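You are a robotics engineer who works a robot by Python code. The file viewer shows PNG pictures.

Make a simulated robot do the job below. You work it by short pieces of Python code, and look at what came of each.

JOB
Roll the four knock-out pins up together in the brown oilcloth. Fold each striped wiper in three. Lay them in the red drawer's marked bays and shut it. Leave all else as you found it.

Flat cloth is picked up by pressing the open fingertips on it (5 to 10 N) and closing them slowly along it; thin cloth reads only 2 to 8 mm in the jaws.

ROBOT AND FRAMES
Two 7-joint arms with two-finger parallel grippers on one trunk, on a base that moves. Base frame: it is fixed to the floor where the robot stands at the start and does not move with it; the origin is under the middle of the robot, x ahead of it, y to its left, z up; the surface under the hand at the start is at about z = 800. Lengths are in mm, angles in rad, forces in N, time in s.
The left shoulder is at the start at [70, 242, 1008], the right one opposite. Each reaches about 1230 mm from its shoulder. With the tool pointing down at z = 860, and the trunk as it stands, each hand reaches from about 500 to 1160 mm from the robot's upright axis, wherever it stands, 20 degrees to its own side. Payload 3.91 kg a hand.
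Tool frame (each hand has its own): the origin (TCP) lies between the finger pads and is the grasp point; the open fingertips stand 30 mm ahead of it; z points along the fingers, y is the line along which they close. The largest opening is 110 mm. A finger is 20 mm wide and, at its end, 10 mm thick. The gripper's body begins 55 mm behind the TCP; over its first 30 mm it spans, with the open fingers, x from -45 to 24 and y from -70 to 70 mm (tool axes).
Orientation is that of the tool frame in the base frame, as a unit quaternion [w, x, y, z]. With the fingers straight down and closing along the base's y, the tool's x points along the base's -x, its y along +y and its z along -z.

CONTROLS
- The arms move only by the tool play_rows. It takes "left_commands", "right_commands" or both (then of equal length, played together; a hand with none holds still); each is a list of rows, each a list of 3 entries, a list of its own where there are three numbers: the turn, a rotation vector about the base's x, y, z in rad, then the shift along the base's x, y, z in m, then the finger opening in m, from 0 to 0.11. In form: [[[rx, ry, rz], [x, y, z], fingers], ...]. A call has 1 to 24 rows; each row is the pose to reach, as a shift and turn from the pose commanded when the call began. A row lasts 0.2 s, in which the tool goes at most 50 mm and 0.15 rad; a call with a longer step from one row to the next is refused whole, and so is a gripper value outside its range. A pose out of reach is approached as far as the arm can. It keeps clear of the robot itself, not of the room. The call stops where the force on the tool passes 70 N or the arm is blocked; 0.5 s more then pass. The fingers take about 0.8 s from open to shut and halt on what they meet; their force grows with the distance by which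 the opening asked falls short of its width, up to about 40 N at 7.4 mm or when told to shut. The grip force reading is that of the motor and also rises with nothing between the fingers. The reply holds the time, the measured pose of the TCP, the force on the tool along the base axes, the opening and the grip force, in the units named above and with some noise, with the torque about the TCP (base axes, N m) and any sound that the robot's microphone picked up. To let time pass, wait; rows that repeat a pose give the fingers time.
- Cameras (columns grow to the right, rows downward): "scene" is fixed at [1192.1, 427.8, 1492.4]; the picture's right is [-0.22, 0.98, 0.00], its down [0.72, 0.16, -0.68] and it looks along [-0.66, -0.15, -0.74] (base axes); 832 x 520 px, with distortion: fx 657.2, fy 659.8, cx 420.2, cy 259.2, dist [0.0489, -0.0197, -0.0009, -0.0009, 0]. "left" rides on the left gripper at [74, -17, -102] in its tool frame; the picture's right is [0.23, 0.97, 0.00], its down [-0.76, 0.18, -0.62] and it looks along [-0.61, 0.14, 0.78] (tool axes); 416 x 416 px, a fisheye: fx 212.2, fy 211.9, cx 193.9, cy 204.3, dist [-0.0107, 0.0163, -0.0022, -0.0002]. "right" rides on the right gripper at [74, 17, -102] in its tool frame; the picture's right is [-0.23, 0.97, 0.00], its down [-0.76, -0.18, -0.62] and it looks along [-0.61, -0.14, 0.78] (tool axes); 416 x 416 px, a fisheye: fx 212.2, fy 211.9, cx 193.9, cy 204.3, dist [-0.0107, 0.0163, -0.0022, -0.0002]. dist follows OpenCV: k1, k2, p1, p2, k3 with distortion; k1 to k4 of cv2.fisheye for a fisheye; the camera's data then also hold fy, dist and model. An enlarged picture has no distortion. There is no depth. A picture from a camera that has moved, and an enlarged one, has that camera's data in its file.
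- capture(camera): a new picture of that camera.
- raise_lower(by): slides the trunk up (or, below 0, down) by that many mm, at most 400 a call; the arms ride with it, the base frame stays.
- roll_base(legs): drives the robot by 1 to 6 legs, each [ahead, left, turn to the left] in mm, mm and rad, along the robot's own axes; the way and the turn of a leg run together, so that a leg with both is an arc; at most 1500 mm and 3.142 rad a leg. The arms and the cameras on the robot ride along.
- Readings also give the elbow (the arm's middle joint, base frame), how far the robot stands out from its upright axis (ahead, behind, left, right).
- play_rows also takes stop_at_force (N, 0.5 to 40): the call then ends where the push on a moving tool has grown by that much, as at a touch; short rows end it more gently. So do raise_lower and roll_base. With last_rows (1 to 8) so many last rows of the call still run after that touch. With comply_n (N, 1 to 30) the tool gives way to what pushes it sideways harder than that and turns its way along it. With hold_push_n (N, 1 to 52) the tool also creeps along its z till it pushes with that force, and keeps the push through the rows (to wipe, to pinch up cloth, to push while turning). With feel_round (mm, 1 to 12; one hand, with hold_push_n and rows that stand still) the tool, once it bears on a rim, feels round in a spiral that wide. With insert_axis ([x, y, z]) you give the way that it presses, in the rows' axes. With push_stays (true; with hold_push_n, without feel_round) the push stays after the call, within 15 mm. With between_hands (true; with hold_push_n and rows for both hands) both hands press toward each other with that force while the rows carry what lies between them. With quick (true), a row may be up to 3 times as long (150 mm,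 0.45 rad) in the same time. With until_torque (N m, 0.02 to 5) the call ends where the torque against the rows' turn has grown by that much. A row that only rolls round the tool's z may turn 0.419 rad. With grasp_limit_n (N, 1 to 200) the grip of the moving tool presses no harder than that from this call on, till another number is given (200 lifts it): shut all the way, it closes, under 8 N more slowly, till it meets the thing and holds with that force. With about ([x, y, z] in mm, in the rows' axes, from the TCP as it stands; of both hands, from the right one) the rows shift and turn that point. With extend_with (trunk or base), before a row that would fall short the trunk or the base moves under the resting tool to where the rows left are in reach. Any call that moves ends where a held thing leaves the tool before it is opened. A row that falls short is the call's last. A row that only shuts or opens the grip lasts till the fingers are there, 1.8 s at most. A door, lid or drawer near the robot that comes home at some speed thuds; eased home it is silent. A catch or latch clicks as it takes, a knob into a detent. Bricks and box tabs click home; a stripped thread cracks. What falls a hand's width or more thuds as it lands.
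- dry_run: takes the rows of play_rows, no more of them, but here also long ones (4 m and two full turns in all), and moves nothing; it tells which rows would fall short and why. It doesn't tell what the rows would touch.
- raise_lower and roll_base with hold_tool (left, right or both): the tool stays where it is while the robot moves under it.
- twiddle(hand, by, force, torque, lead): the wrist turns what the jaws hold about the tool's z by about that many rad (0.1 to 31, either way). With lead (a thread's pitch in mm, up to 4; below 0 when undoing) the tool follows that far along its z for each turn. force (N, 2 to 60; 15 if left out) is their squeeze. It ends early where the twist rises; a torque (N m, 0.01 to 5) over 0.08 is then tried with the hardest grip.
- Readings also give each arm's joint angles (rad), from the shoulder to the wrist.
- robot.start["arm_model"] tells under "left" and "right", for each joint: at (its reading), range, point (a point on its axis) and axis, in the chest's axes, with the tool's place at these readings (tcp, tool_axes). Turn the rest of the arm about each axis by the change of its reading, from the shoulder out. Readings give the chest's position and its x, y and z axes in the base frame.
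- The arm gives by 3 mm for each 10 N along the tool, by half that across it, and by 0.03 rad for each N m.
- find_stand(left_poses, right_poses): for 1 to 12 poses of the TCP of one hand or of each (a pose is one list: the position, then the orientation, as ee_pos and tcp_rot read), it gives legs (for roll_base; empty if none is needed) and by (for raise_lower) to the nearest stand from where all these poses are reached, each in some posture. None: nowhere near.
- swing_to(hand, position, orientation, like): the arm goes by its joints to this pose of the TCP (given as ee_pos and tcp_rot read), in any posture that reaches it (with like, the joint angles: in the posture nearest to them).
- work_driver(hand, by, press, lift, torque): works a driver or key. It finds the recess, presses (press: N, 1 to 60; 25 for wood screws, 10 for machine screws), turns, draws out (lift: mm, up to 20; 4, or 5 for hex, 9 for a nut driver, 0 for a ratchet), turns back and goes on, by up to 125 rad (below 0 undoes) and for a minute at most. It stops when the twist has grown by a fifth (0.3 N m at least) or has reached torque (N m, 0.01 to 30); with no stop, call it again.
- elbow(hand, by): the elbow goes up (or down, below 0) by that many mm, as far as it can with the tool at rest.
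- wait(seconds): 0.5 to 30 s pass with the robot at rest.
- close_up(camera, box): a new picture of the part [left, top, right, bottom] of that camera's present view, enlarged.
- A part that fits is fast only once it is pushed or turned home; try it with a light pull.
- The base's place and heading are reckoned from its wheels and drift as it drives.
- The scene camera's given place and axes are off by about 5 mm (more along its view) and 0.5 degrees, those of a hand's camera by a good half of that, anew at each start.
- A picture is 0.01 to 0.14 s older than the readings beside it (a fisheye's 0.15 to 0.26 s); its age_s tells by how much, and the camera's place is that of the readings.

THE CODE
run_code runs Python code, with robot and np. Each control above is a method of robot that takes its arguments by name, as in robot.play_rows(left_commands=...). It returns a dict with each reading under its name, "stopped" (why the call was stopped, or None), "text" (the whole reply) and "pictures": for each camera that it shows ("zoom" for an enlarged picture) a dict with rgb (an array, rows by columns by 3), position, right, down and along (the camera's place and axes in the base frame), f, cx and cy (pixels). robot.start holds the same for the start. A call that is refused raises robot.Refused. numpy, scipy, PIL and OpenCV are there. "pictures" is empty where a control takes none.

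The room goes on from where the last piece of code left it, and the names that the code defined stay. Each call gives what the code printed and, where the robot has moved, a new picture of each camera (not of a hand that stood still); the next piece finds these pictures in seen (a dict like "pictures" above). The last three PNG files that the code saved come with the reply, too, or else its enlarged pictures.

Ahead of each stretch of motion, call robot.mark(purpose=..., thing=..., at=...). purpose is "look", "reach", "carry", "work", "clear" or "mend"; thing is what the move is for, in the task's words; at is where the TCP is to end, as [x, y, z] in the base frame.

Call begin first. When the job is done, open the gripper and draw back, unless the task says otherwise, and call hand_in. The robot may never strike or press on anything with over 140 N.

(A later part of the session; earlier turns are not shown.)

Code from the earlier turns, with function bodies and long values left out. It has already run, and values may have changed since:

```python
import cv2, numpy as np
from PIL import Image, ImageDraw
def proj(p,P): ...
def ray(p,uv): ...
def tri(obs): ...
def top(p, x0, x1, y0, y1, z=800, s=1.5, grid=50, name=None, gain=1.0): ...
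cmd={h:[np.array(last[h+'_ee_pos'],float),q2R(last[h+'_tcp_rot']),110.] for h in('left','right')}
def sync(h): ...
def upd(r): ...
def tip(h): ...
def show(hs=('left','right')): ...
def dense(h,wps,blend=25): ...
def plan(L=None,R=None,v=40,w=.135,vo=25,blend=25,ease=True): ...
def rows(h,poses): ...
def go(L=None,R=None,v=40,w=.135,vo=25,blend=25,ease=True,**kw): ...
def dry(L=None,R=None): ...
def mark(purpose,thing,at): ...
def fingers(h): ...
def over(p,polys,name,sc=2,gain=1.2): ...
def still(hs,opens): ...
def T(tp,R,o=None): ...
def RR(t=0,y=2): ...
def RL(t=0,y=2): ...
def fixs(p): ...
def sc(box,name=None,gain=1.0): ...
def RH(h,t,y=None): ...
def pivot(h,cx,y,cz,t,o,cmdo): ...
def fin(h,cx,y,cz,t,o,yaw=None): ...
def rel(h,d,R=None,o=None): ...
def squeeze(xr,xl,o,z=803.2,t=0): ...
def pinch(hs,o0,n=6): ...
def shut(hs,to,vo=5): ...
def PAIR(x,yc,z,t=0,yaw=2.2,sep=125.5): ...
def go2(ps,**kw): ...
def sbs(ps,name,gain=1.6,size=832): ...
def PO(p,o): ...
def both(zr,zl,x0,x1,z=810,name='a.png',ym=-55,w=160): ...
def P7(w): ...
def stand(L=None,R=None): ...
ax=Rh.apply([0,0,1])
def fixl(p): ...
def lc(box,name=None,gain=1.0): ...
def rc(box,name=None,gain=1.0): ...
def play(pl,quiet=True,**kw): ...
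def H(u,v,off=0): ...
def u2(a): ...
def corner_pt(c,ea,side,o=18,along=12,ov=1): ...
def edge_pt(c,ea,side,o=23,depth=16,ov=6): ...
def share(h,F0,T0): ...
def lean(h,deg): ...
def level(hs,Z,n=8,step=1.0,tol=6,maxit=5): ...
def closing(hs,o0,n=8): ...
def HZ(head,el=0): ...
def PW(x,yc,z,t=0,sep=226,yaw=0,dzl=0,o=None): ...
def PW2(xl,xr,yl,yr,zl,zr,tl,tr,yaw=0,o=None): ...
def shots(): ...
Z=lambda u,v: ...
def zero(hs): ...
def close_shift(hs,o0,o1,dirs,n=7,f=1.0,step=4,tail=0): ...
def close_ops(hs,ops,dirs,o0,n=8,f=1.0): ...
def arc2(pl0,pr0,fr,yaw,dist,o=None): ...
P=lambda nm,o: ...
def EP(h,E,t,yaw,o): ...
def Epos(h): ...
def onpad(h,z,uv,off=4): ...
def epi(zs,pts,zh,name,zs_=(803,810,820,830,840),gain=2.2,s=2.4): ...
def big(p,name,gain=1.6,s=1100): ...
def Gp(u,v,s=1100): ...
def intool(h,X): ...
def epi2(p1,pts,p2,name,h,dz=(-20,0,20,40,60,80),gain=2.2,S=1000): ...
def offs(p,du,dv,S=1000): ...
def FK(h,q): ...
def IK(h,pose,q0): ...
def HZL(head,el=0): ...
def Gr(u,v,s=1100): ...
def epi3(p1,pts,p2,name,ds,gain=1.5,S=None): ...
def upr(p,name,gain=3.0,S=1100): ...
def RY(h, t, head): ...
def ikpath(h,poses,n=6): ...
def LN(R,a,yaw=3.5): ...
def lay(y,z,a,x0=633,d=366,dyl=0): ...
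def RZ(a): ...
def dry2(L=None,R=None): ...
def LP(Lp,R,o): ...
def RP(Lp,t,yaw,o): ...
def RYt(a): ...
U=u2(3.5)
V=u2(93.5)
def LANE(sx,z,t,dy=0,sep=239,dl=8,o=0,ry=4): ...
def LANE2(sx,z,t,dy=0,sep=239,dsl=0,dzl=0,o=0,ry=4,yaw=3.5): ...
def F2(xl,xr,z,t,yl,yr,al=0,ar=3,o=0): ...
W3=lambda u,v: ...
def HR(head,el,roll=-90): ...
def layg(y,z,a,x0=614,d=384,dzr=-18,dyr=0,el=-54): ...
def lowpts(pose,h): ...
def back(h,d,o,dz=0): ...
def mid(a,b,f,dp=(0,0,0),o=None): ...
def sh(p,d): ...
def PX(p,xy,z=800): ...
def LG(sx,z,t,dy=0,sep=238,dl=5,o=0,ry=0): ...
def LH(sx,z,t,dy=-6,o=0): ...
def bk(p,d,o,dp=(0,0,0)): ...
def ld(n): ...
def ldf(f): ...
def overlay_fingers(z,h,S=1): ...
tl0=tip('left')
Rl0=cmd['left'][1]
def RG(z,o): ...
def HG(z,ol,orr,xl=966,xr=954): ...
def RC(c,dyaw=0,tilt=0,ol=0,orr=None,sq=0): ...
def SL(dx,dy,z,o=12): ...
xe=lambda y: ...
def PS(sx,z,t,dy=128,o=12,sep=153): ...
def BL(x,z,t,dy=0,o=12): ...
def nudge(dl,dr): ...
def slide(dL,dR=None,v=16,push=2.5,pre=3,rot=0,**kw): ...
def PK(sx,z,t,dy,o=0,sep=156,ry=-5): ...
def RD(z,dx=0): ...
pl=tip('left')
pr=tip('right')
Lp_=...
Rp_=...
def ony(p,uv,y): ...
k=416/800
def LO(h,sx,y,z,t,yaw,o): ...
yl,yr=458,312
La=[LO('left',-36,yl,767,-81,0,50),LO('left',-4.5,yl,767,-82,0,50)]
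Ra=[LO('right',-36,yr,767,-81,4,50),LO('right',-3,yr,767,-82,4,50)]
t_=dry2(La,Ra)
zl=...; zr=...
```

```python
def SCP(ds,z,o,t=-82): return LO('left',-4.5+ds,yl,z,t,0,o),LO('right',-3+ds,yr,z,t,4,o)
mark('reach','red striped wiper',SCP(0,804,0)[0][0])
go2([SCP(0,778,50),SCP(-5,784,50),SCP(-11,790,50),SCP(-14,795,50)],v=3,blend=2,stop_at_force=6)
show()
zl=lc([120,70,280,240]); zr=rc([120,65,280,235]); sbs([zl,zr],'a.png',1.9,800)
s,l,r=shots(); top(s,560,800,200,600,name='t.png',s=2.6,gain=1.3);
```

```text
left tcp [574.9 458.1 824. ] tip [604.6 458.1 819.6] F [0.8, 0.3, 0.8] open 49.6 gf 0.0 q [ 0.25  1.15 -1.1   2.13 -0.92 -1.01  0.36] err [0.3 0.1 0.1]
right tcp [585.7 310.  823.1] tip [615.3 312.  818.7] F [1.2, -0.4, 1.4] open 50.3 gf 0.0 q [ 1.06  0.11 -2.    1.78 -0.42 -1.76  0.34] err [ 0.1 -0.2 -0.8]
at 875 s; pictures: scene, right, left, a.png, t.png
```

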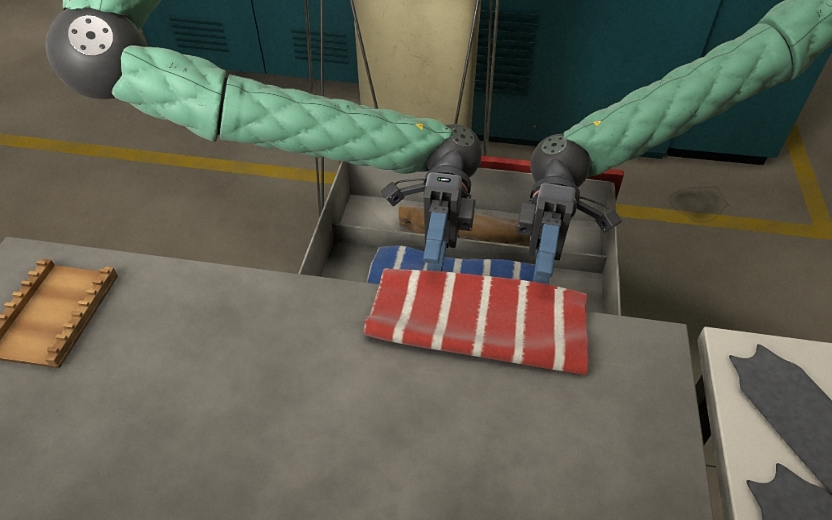

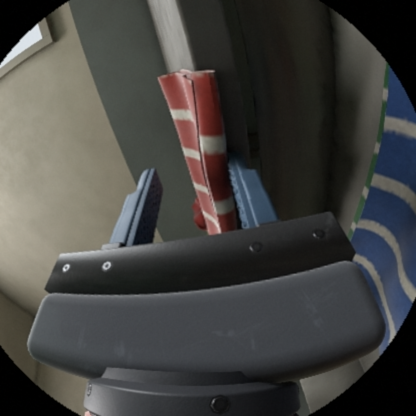

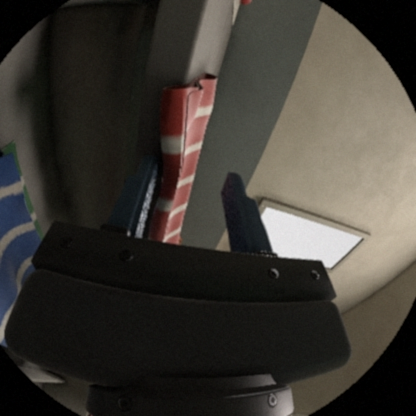

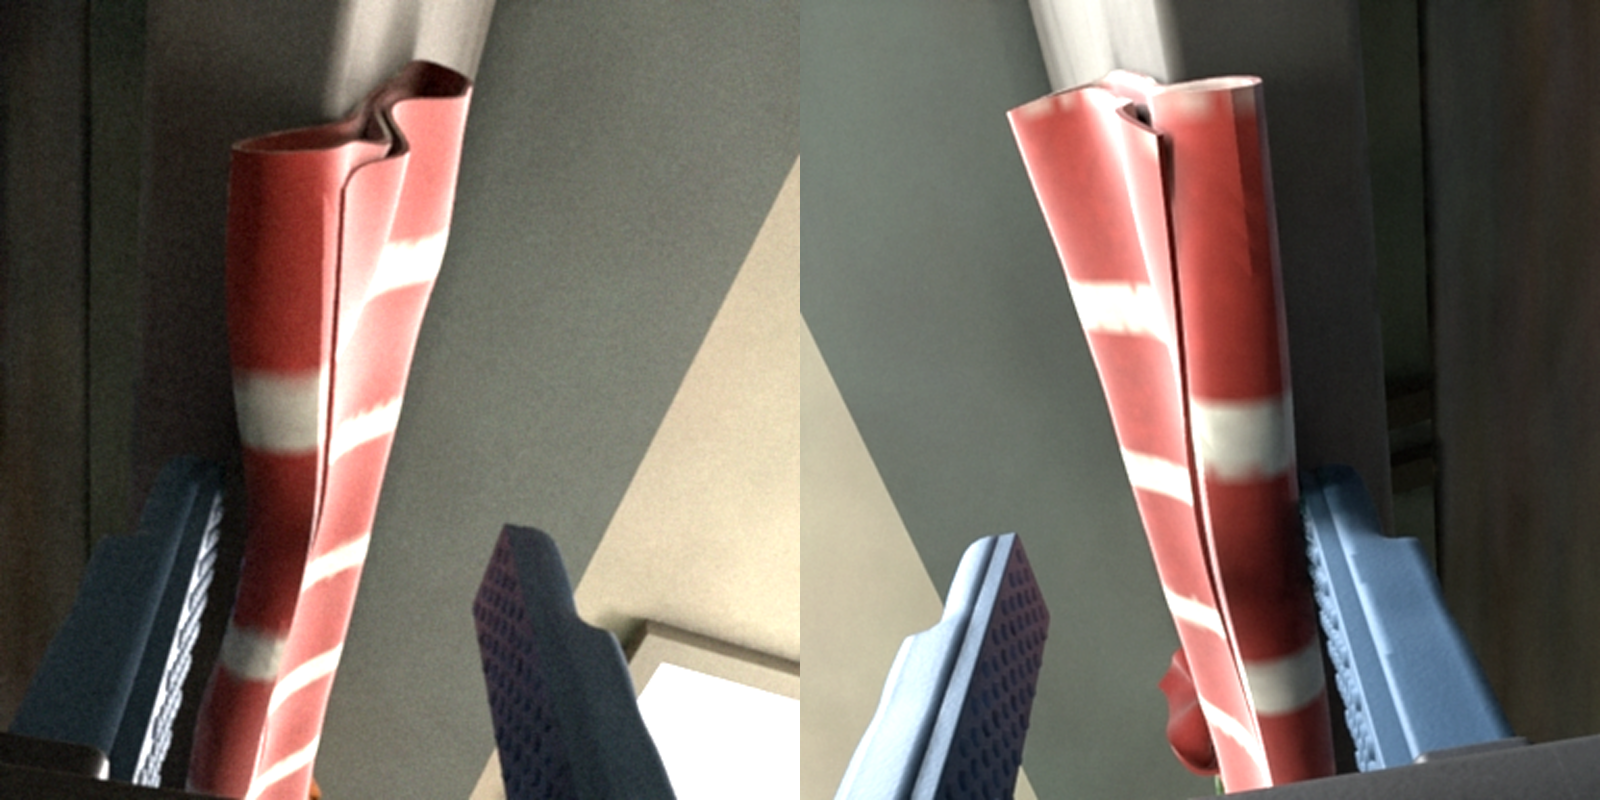

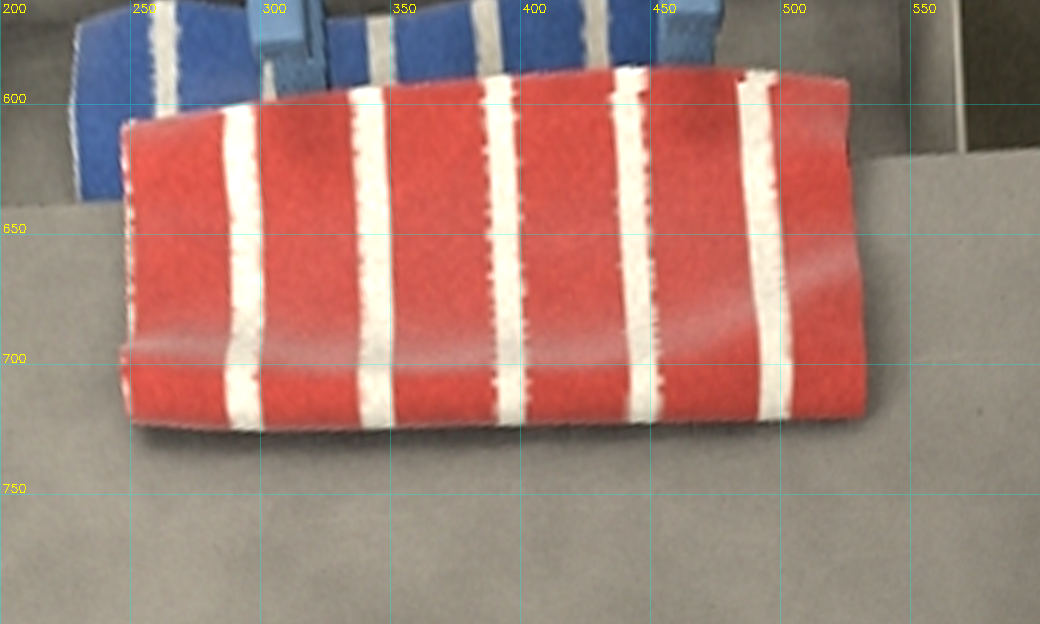

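```python
mark('reach','red striped wiper',SCP(0,804,0)[0][0])
go2([SCP(-1,797,36,-80)],v=4,vo=4)
a=lc([120,70,280,240]); b=rc([120,65,280,235]); sbs([a,b],'b.png',1.9,600)
go2([SCP(1,805,0,-78)],v=6,vo=10,ease=False)
show()
zl=lc([120,70,280,240]); zr=rc([120,65,280,235]); sbs([zl,zr],'a.png',1.9,800)
s,l,r=shots(); top(s,560,800,200,600,name='t.png',s=2.6,gain=1.3);
```

```text
left tcp [586.5 458.1 811.1] tip [615.8 458.1 804.7] F [0.4, 0.0, 0.7] open 3.3 gf 10.6 q [ 0.29  1.14 -1.13  2.11 -0.82 -0.97  0.32] err [-0.   0.1 -0.1]
right tcp [597.1 309.7 810.4] tip [626.4 311.6 804.1] F [0.9, 0.2, 2.0] open 3.0 gf 29.5 q [ 1.04  0.12 -1.97  1.76 -0.37 -1.71  0.34] err [-0.4 -0.3 -0.8]
at 878 s; pictures: scene, right, left, b.png, a.png, t.png
```

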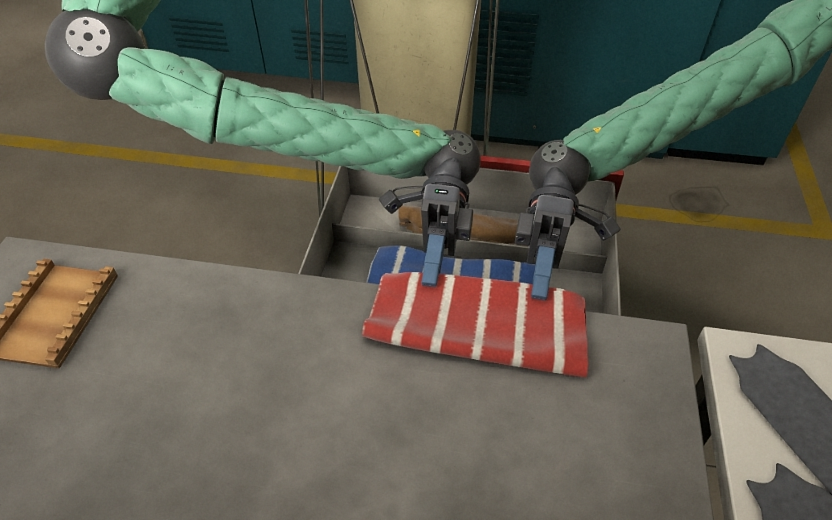

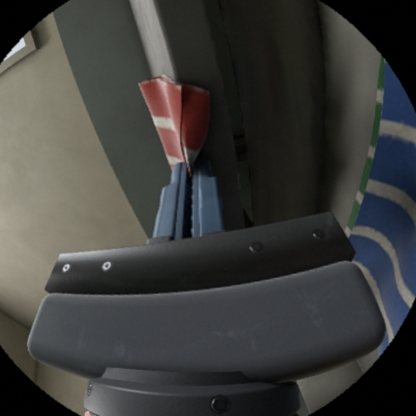

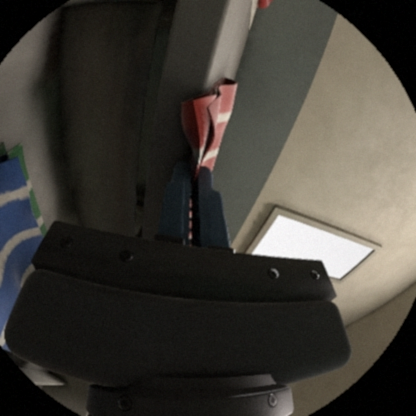

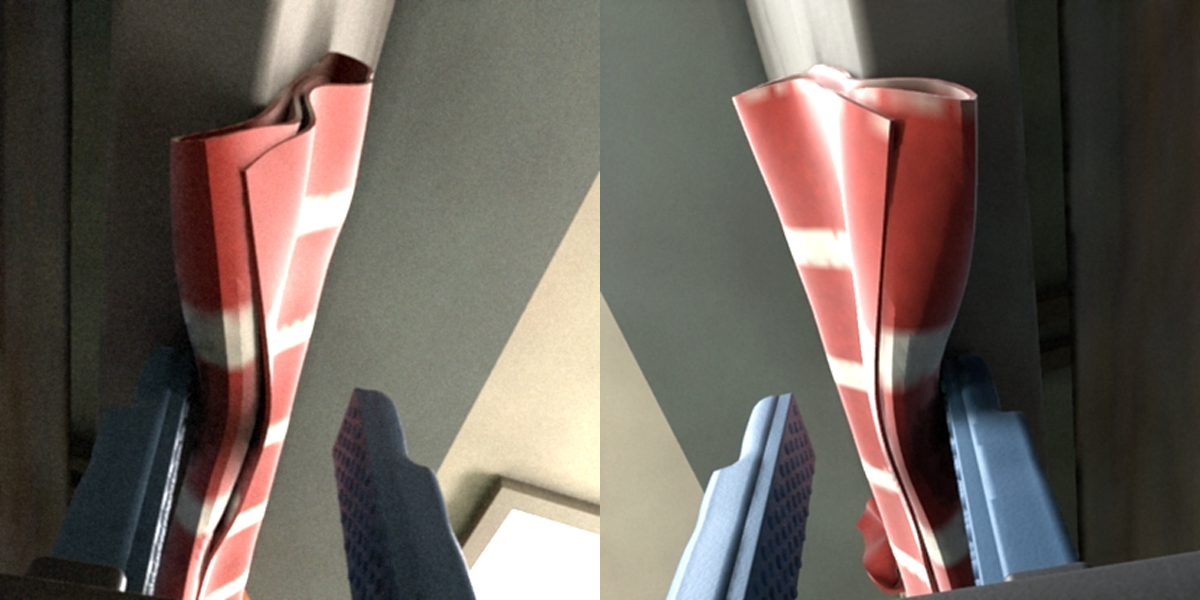

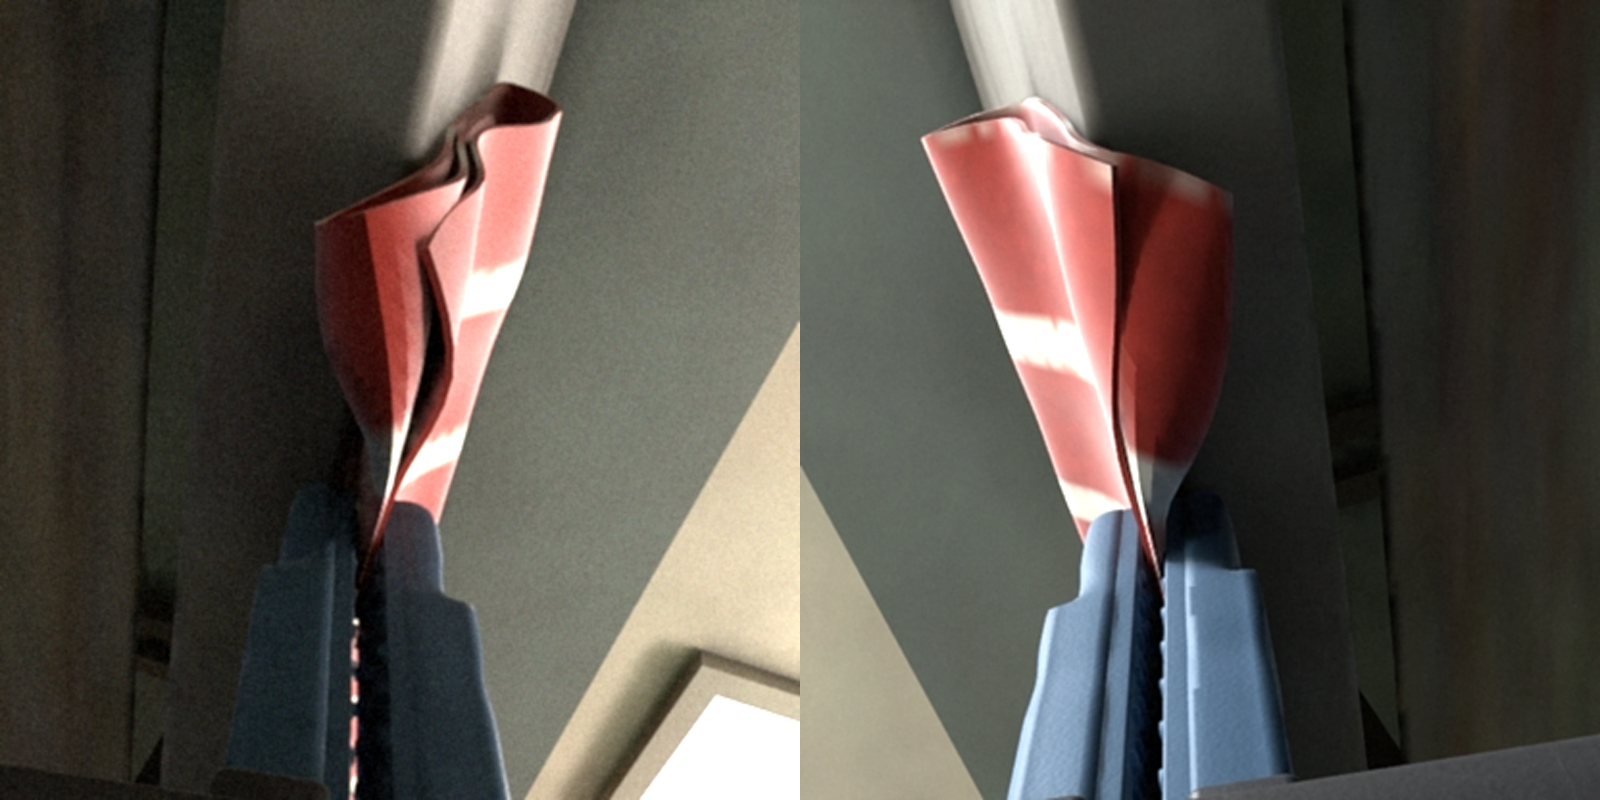

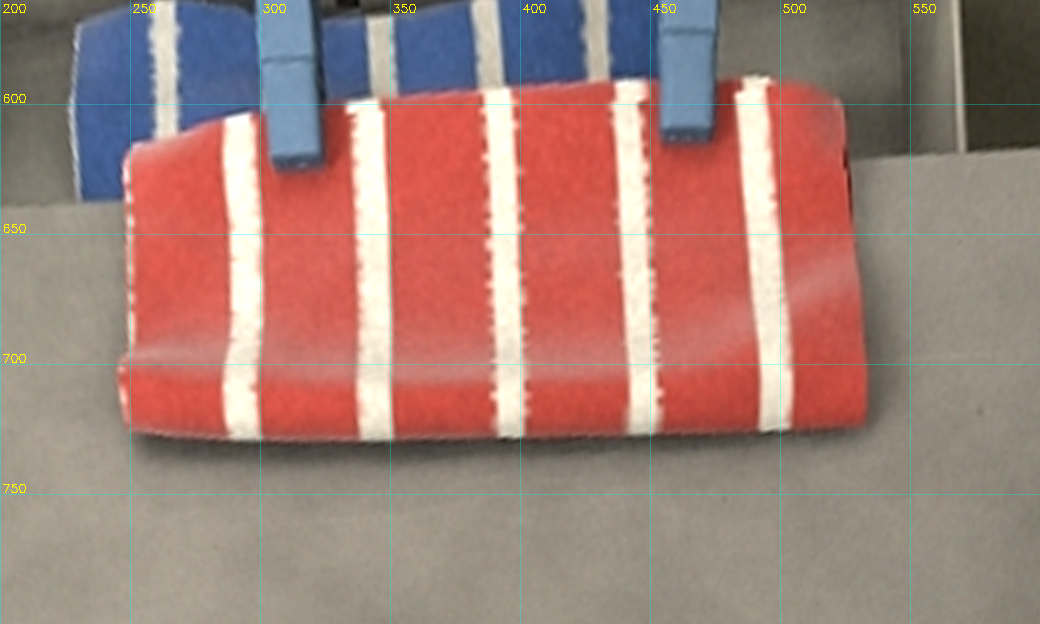

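```python
def PK(sx,z,t,dy,o=0,sep=146,ry=-3.5): return LANE(sx,z-800,t,dy,sep,0,o,ry)
pl=[PK(-9,832,-68,185),PK(-16,882,-52,185),PK(-28,922,-41,183),PK(-42,905,-38,160),PK(-45,850,-38,136),PK(-46,818,-38,133)]
pl2=[PK(-54,806,-38,133),PK(-60,793,-38,133),PK(-76,778,-39,133),PK(-110,742,-42,133),PK(-140,716,-45,133),PK(-150,706,-45,133)]
t_=dry2([p[0] for p in pl+pl2],[p[1] for p in pl+pl2]); print(t_)
if 'every row' in t_:
    mark('carry','red striped wiper',pl2[-1][0][0])
    go2(pl,v=[12,16,16,16,18,14],w=.09,blend=15)
    show()
    s,l,r=shots(); sbs([l,r],'h.png',gain=1.8); sc([330,180,630,367],'b.png',1.5);
```

```text
every row is in reach
left tcp [558.6 402.8 841.6] tip [576.9 402.1 817.9] F [0.2, 0.5, 0.6] open 3.3 gf 10.0 q [ 0.56  1.15 -1.18  2.29  0.28 -1.14 -0.23] err [-0.4 -0.7  0. ]
right tcp [567.8 255.7 841.1] tip [586.2 256.7 817.4] F [0.2, -0.7, -0.1] open 3.0 gf 28.4 q [ 1.01  0.28 -1.67  1.98  0.32 -1.62  0.08] err [-0.2 -0.3 -0.5]
at 883 s; pictures: scene, right, left, h.png, b.png
```

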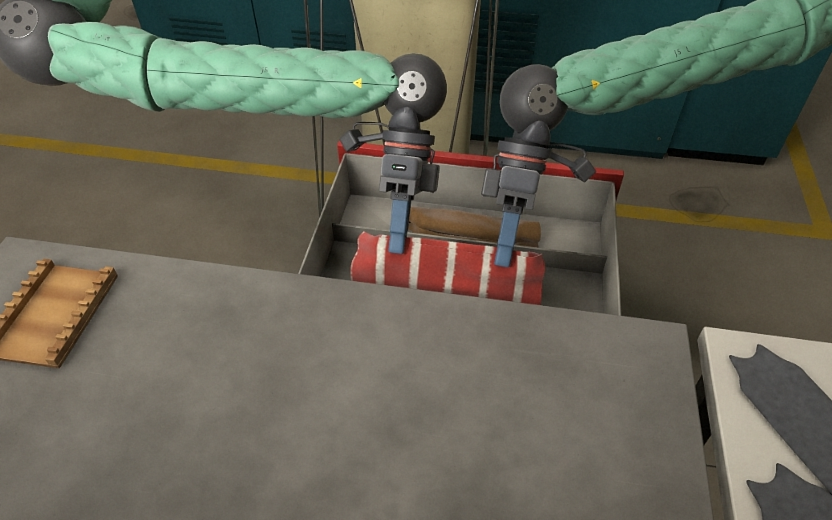

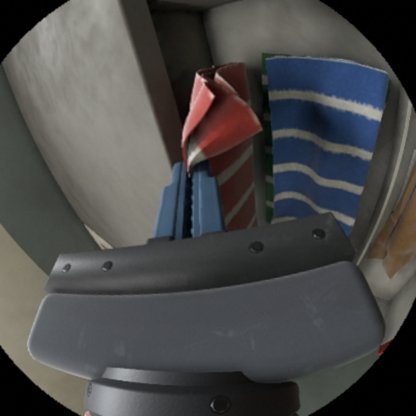

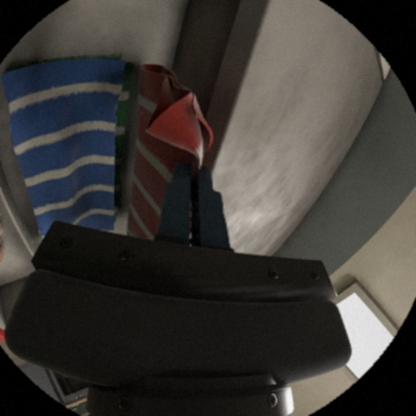

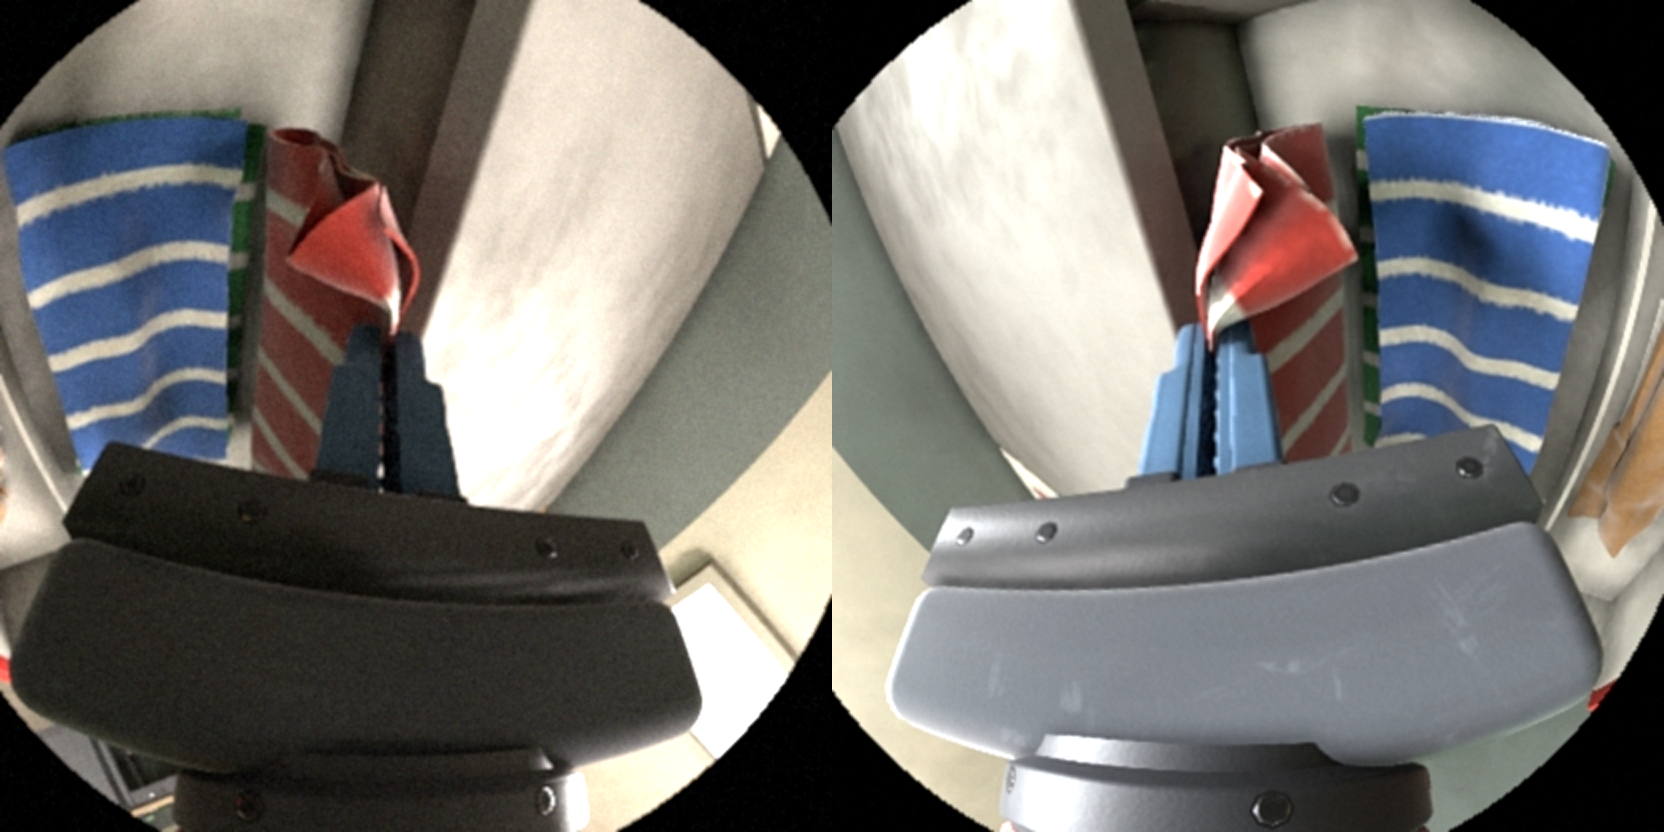

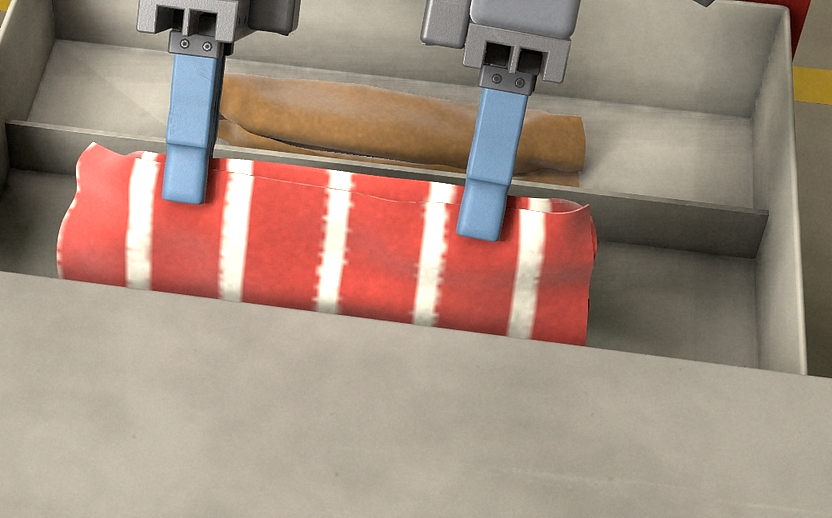

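```python
pl2=[PK(-60,808,-38,133),PK(-67,792,-38,133),PK(-82,777,-40,133),PK(-116,746,-44,133),PK(-150,722,-48,133),PK(-156,706,-48,133)]
print(lowpts(pl2[-1][0],'left'),lowpts(pl2[-1][1],'right'))
mark('carry','red striped wiper',pl2[-1][0][0])
go2(pl2,v=[8,9,11,14,12,7],blend=6)
show()
s,l,r=shots(); sbs([l,r],'h.png',gain=1.8); sc([330,180,630,367],'b.png',1.5);
```

```text
[[461.0, 406.0, 698.0], [461.0, 386.0, 699.0], [357.0, 419.0, 710.0]] [[471.0, 240.0, 699.0], [469.0, 260.0, 699.0], [364.0, 289.0, 711.0]]
left tcp [445.4 395.9 725.8] tip [467.7 395.5 705.7] F [0.5, 0.7, 0.7] open 3.3 gf 10.9 q [ 0.26  1.13 -1.27  2.25 -0.35 -1.08  0.08] err [ 0.  -0.7 -0.2]
right tcp [454.6 248.9 725.4] tip [476.7 250.1 705.2] F [0.7, -0.4, 0.2] open 3.0 gf 29.4 q [ 0.86  0.25 -1.91  1.96 -0.07 -1.68  0.27] err [ 0.2 -0.1 -0.7]
at 887 s; pictures: scene, right, left, h.png, b.png
```

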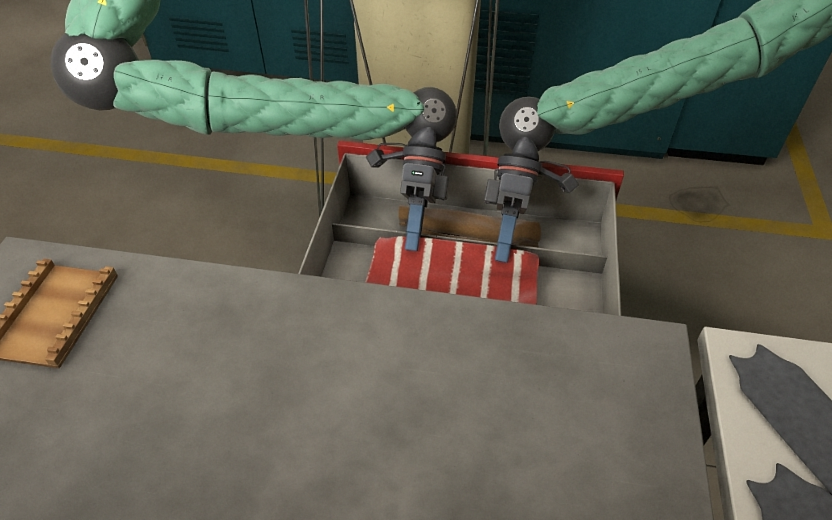

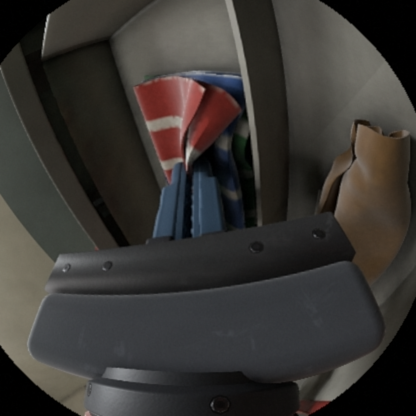

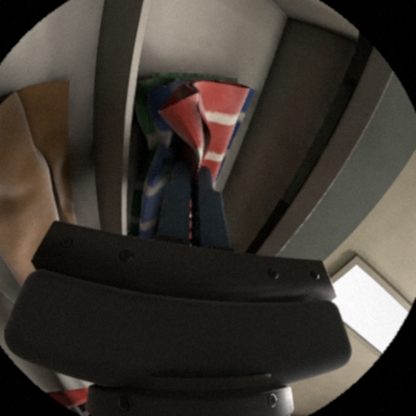

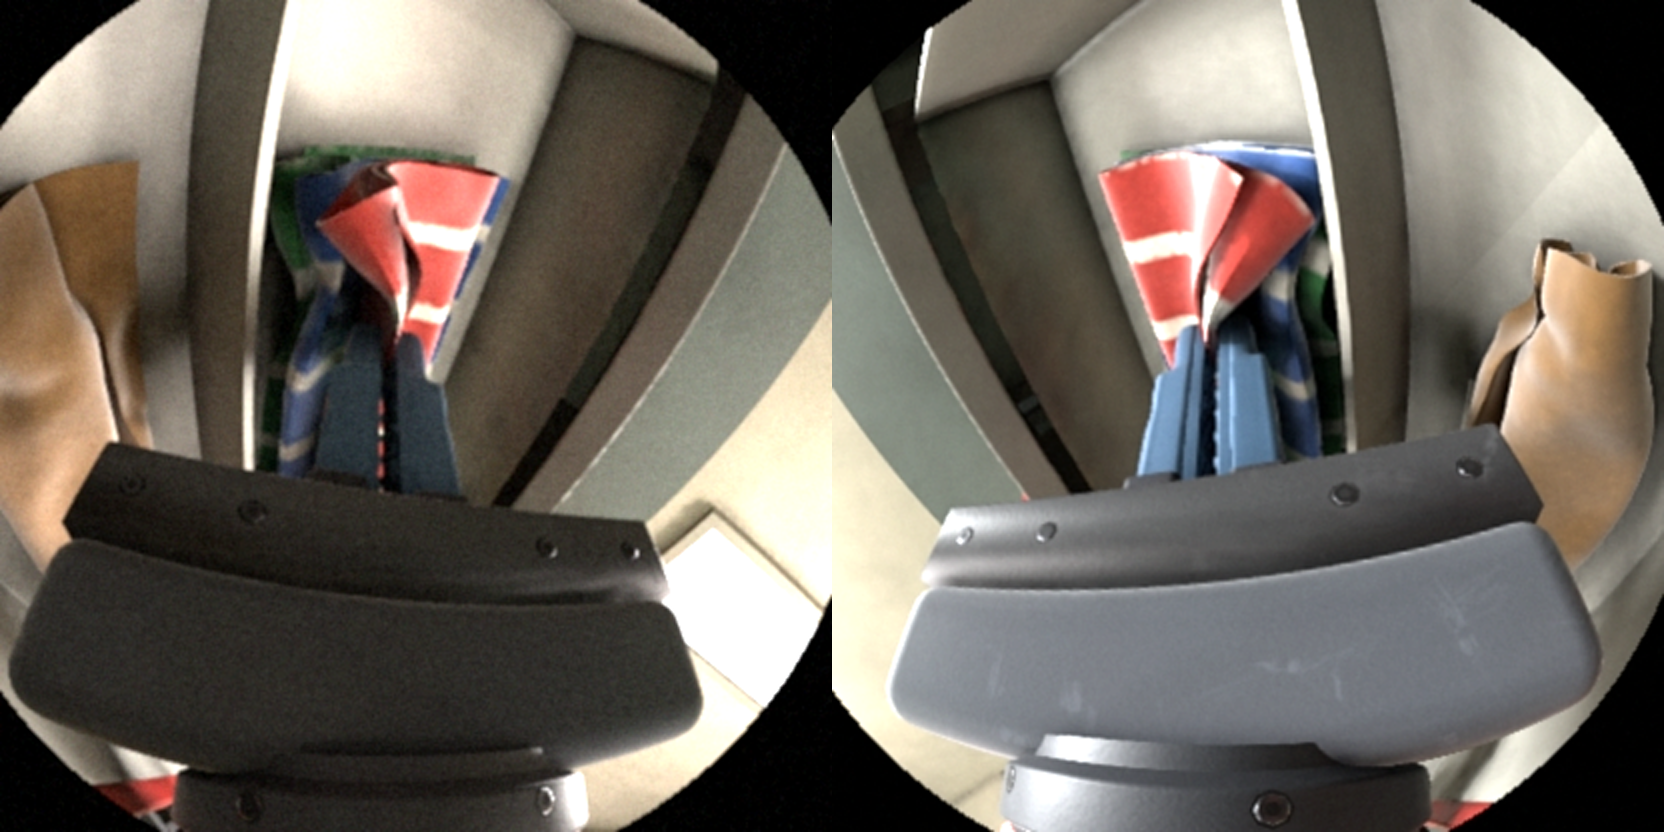

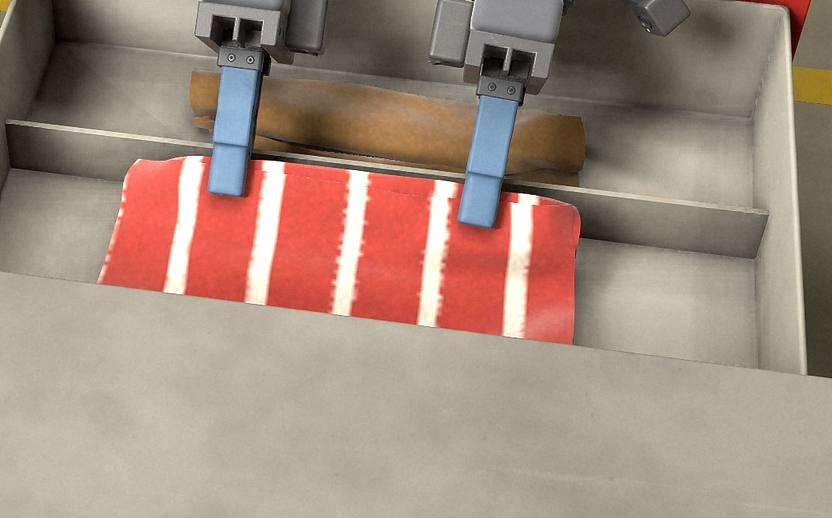

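```python
a=PK(-156,706,-48,133,14)
b=(bk(a[0],34,16,(-2,0,-2)),bk(a[1],34,16,(-2,0,-2)))
c=PK(-165,815,-28,133,24,sep=170)
mark('clear','red striped wiper',c[0][0])
go2([a,b,c],v=[6,12,26],vo=6,blend=4)
show()
s,l,r=shots(); sbs([l,r],'h.png',gain=1.6); sc([330,150,630,337],'b.png',1.5)
a=top(l,400,680,120,520,z=684,s=2,gain=1.6); b=top(r,400,680,120,520,z=684,s=2,gain=1.6)
Image.fromarray(np.hstack([a,b])).save('a.png')
```

```text
left tcp [444.  408.5 842.1] tip [458.  407.5 815.6] F [0.8, 0.8, 0.8] open 23.7 gf 0.1 q [ 0.46  1.26 -1.19  2.45  0.37 -1.19 -0.19] err [0.1 0.  0.7]
right tcp [454.4 237.3 841. ] tip [468.2 238.  814.4] F [0.3, -0.4, 0.0] open 22.9 gf 0.1 q [ 0.92  0.3  -1.66  2.14  0.42 -1.76  0.13] err [ 0.1  0.3 -0.5]
at 889 s; pictures: scene, right, left, h.png, b.png, a.png
```

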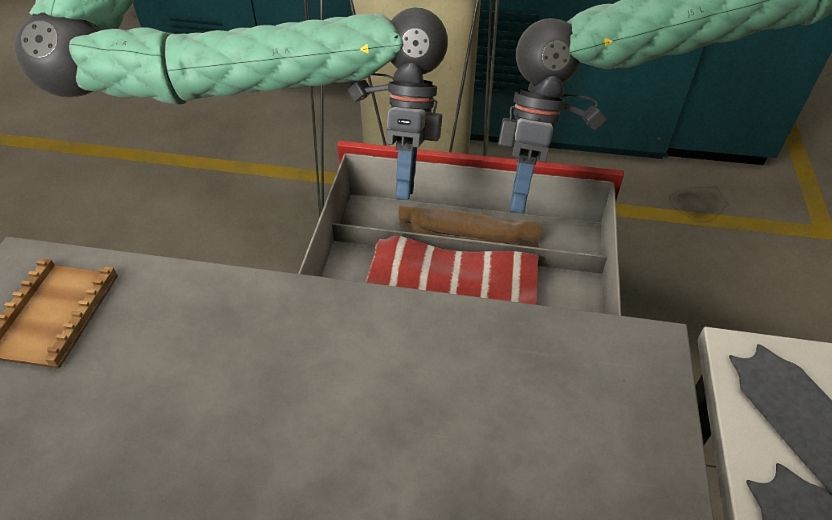

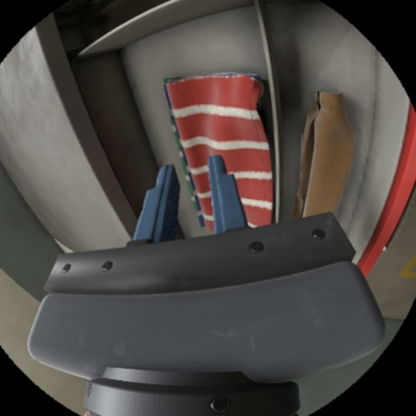

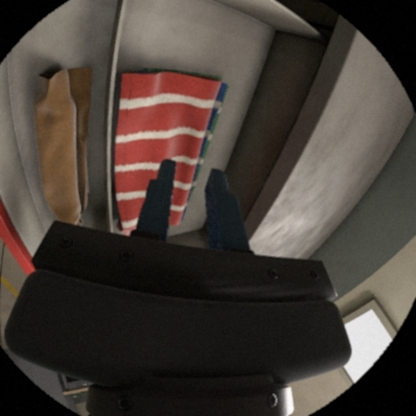

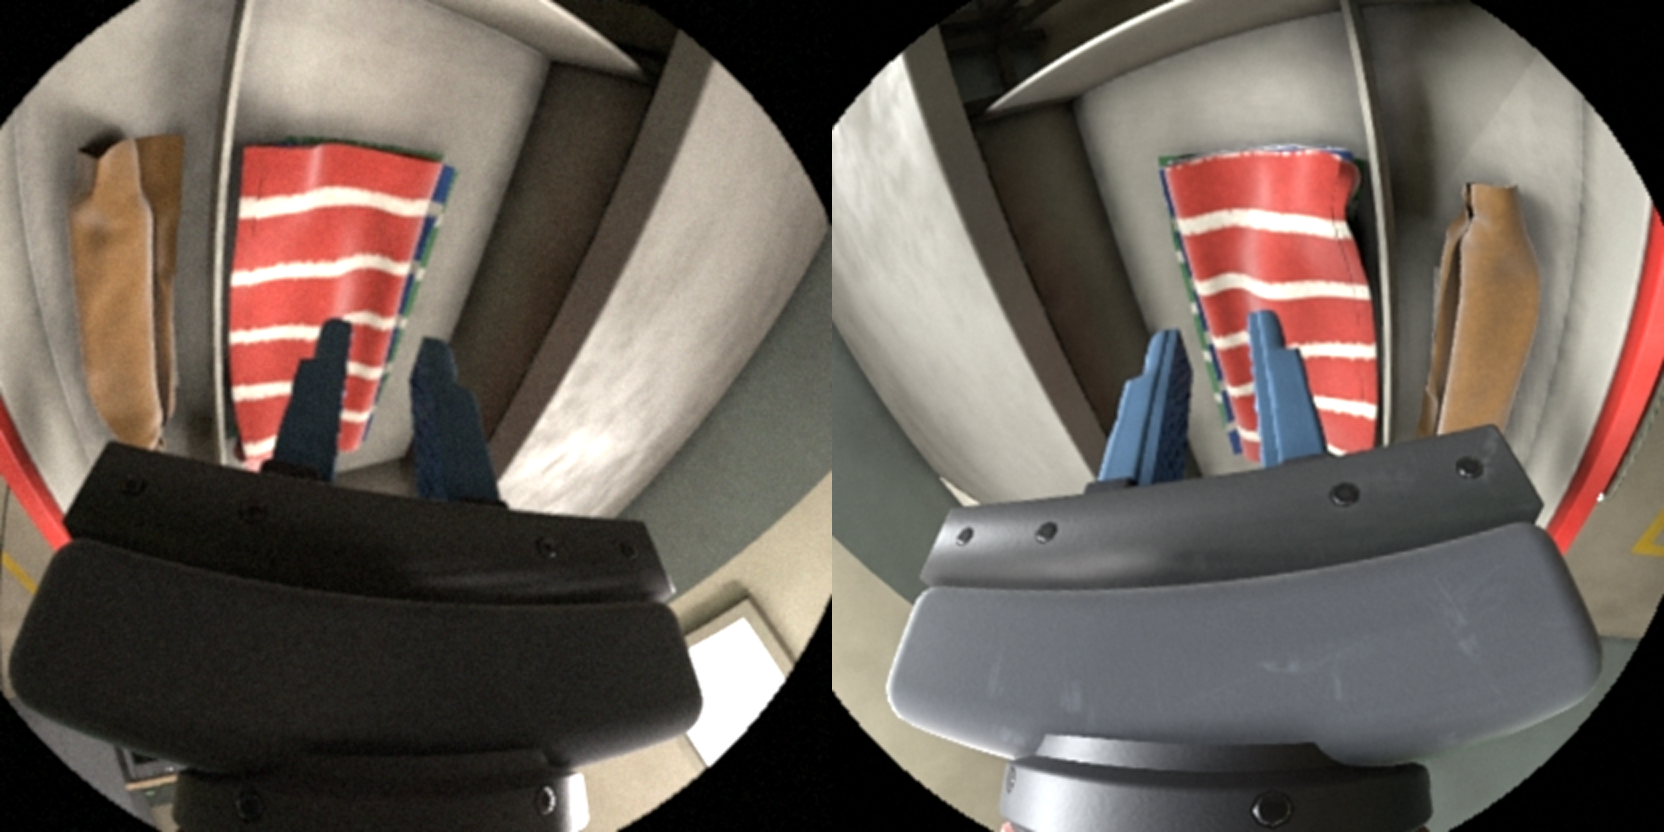

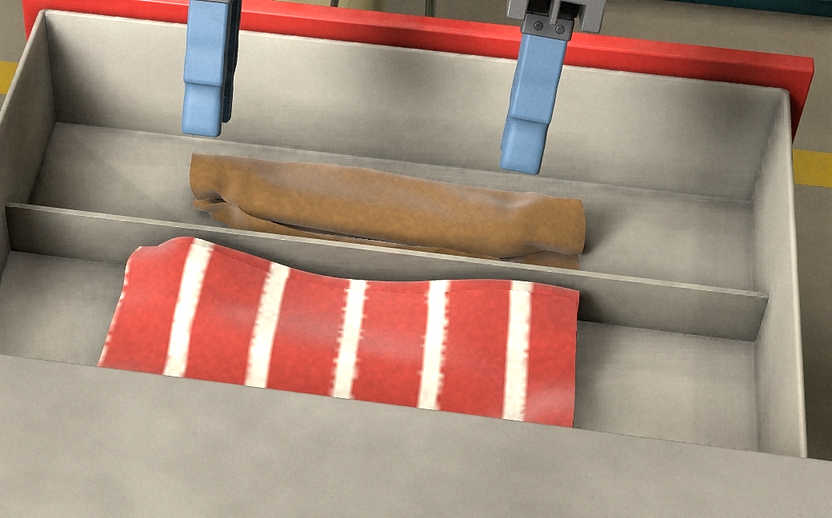

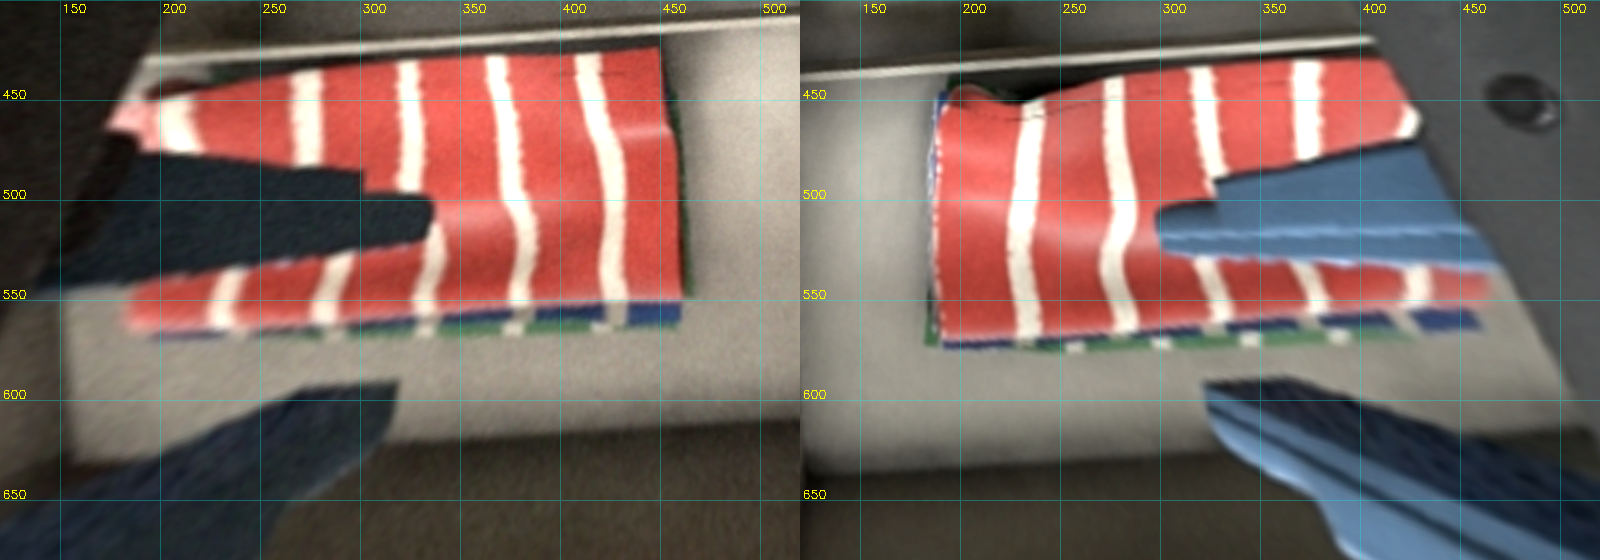

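```python
zs=sc([350,215,470,290],'b.png',1.5); zr=rc([200,60,300,160],'a.png',1.7); zl=lc([100,60,200,160],'c.png',1.7)
```

```text
at 889 s; pictures: b.png, a.png, c.png
```

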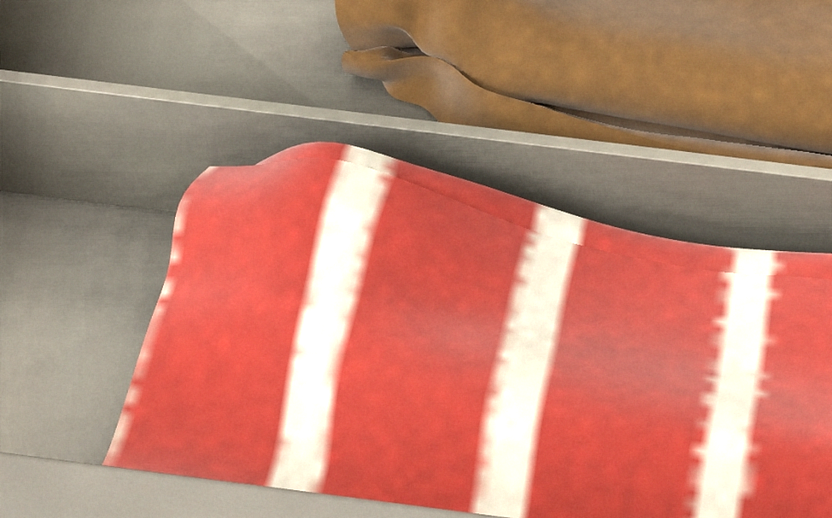

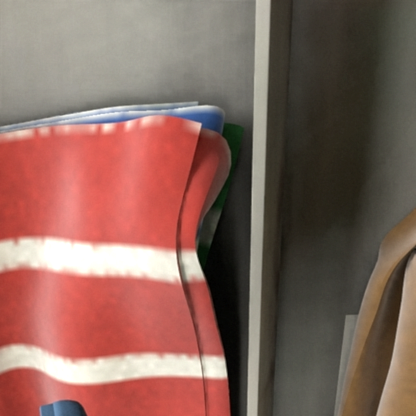

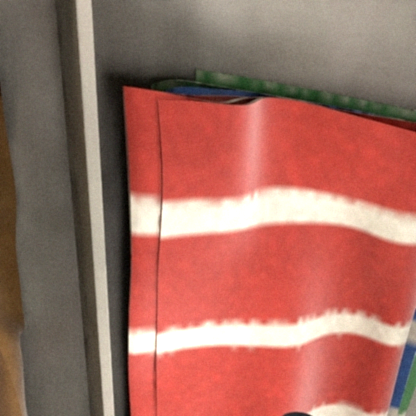

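```python
print('stripe1',tri([(zs,(365,164)),(zr,(180,265))]))
print('stripe2',tri([(zs,(558,238)),(zr,(201,366))]))
print('corner',tri([(zs,(210,167)),(zr,(201,123))]))
```

```text
stripe1 (array([453.124, 233.682, 699.129]), [1.7, 1.7])
stripe2 (array([448.501, 280.981, 679.13 ]), [1.4, 1.4])
corner (array([450.448, 193.643, 686.584]), [1.8, 1.8])
at 889 s; pictures: none, as the robot has not moved
```

```python
tg=tl0-3*U
Lw=[T([425,385,830],RL(-55,3.5),34),T([275,340,818],RL(-66,3.5),36),T([226,324,772],RL(-60,3.5),36),T(tg-32*ax,Rl0,36)]
Rc=tuple(cmd['right']); Rt=T([620,-60,950],RR(-15,0),70)
Rw=[mid(Rc,Rt,.3,(0,0,10)),mid(Rc,Rt,.7,(0,0,5)),mid(Rc,Rt,.92),Rt]
t_=dry2(Lw+[T(tg,Rl0,36)],Rw+[Rt]); print(t_)
for a in Lw: print(lowpts(a,'left')[:3])
if 'every row' in t_:
    mark('reach','red drawer',T(tg,Rl0,36)[0])
    go(L=Lw,R=Rw,v=[30,34,26,16],blend=18)
    show()
    s,l,r=shots()
    im=np.clip(l['rgb']*1.8,0,255).astype(np.uint8); im=cv2.resize(im,(1040,1040),interpolation=cv2.INTER_CUBIC)
    for d in np.linspace(-60,60,7):
        u,v=proj(l,tg-13*ax+V*d)[0]; cv2.circle(im,(int((u+.5)*2.5),int((v+.5)*2.5)),3,(0,255,0),-1)
    Image.fromarray(im).save('a.png'); big(r,'b.png',1.4,900)
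```

```text
left hand would fall short: row 2 (row 2: joint 4 at its end (1 is at the shoulder); short by 131.0 mm and 0.157 rad; another posture of the arm reaches the last pose; with extend_with the robot looks for a place from which the rows are in reach)
[[409.0, 394.0, 808.0], [410.0, 374.0, 808.0], [318.0, 333.0, 821.0]]
[[172.0, 289.0, 789.0], [168.0, 357.0, 789.0], [263.0, 349.0, 792.0]]
[[211.0, 333.0, 748.0], [213.0, 313.0, 748.0], [120.0, 272.0, 754.0]]
[[212.0, 329.0, 702.0], [213.0, 309.0, 702.0], [123.0, 337.0, 736.0]]
at 889 s; pictures: scene
```

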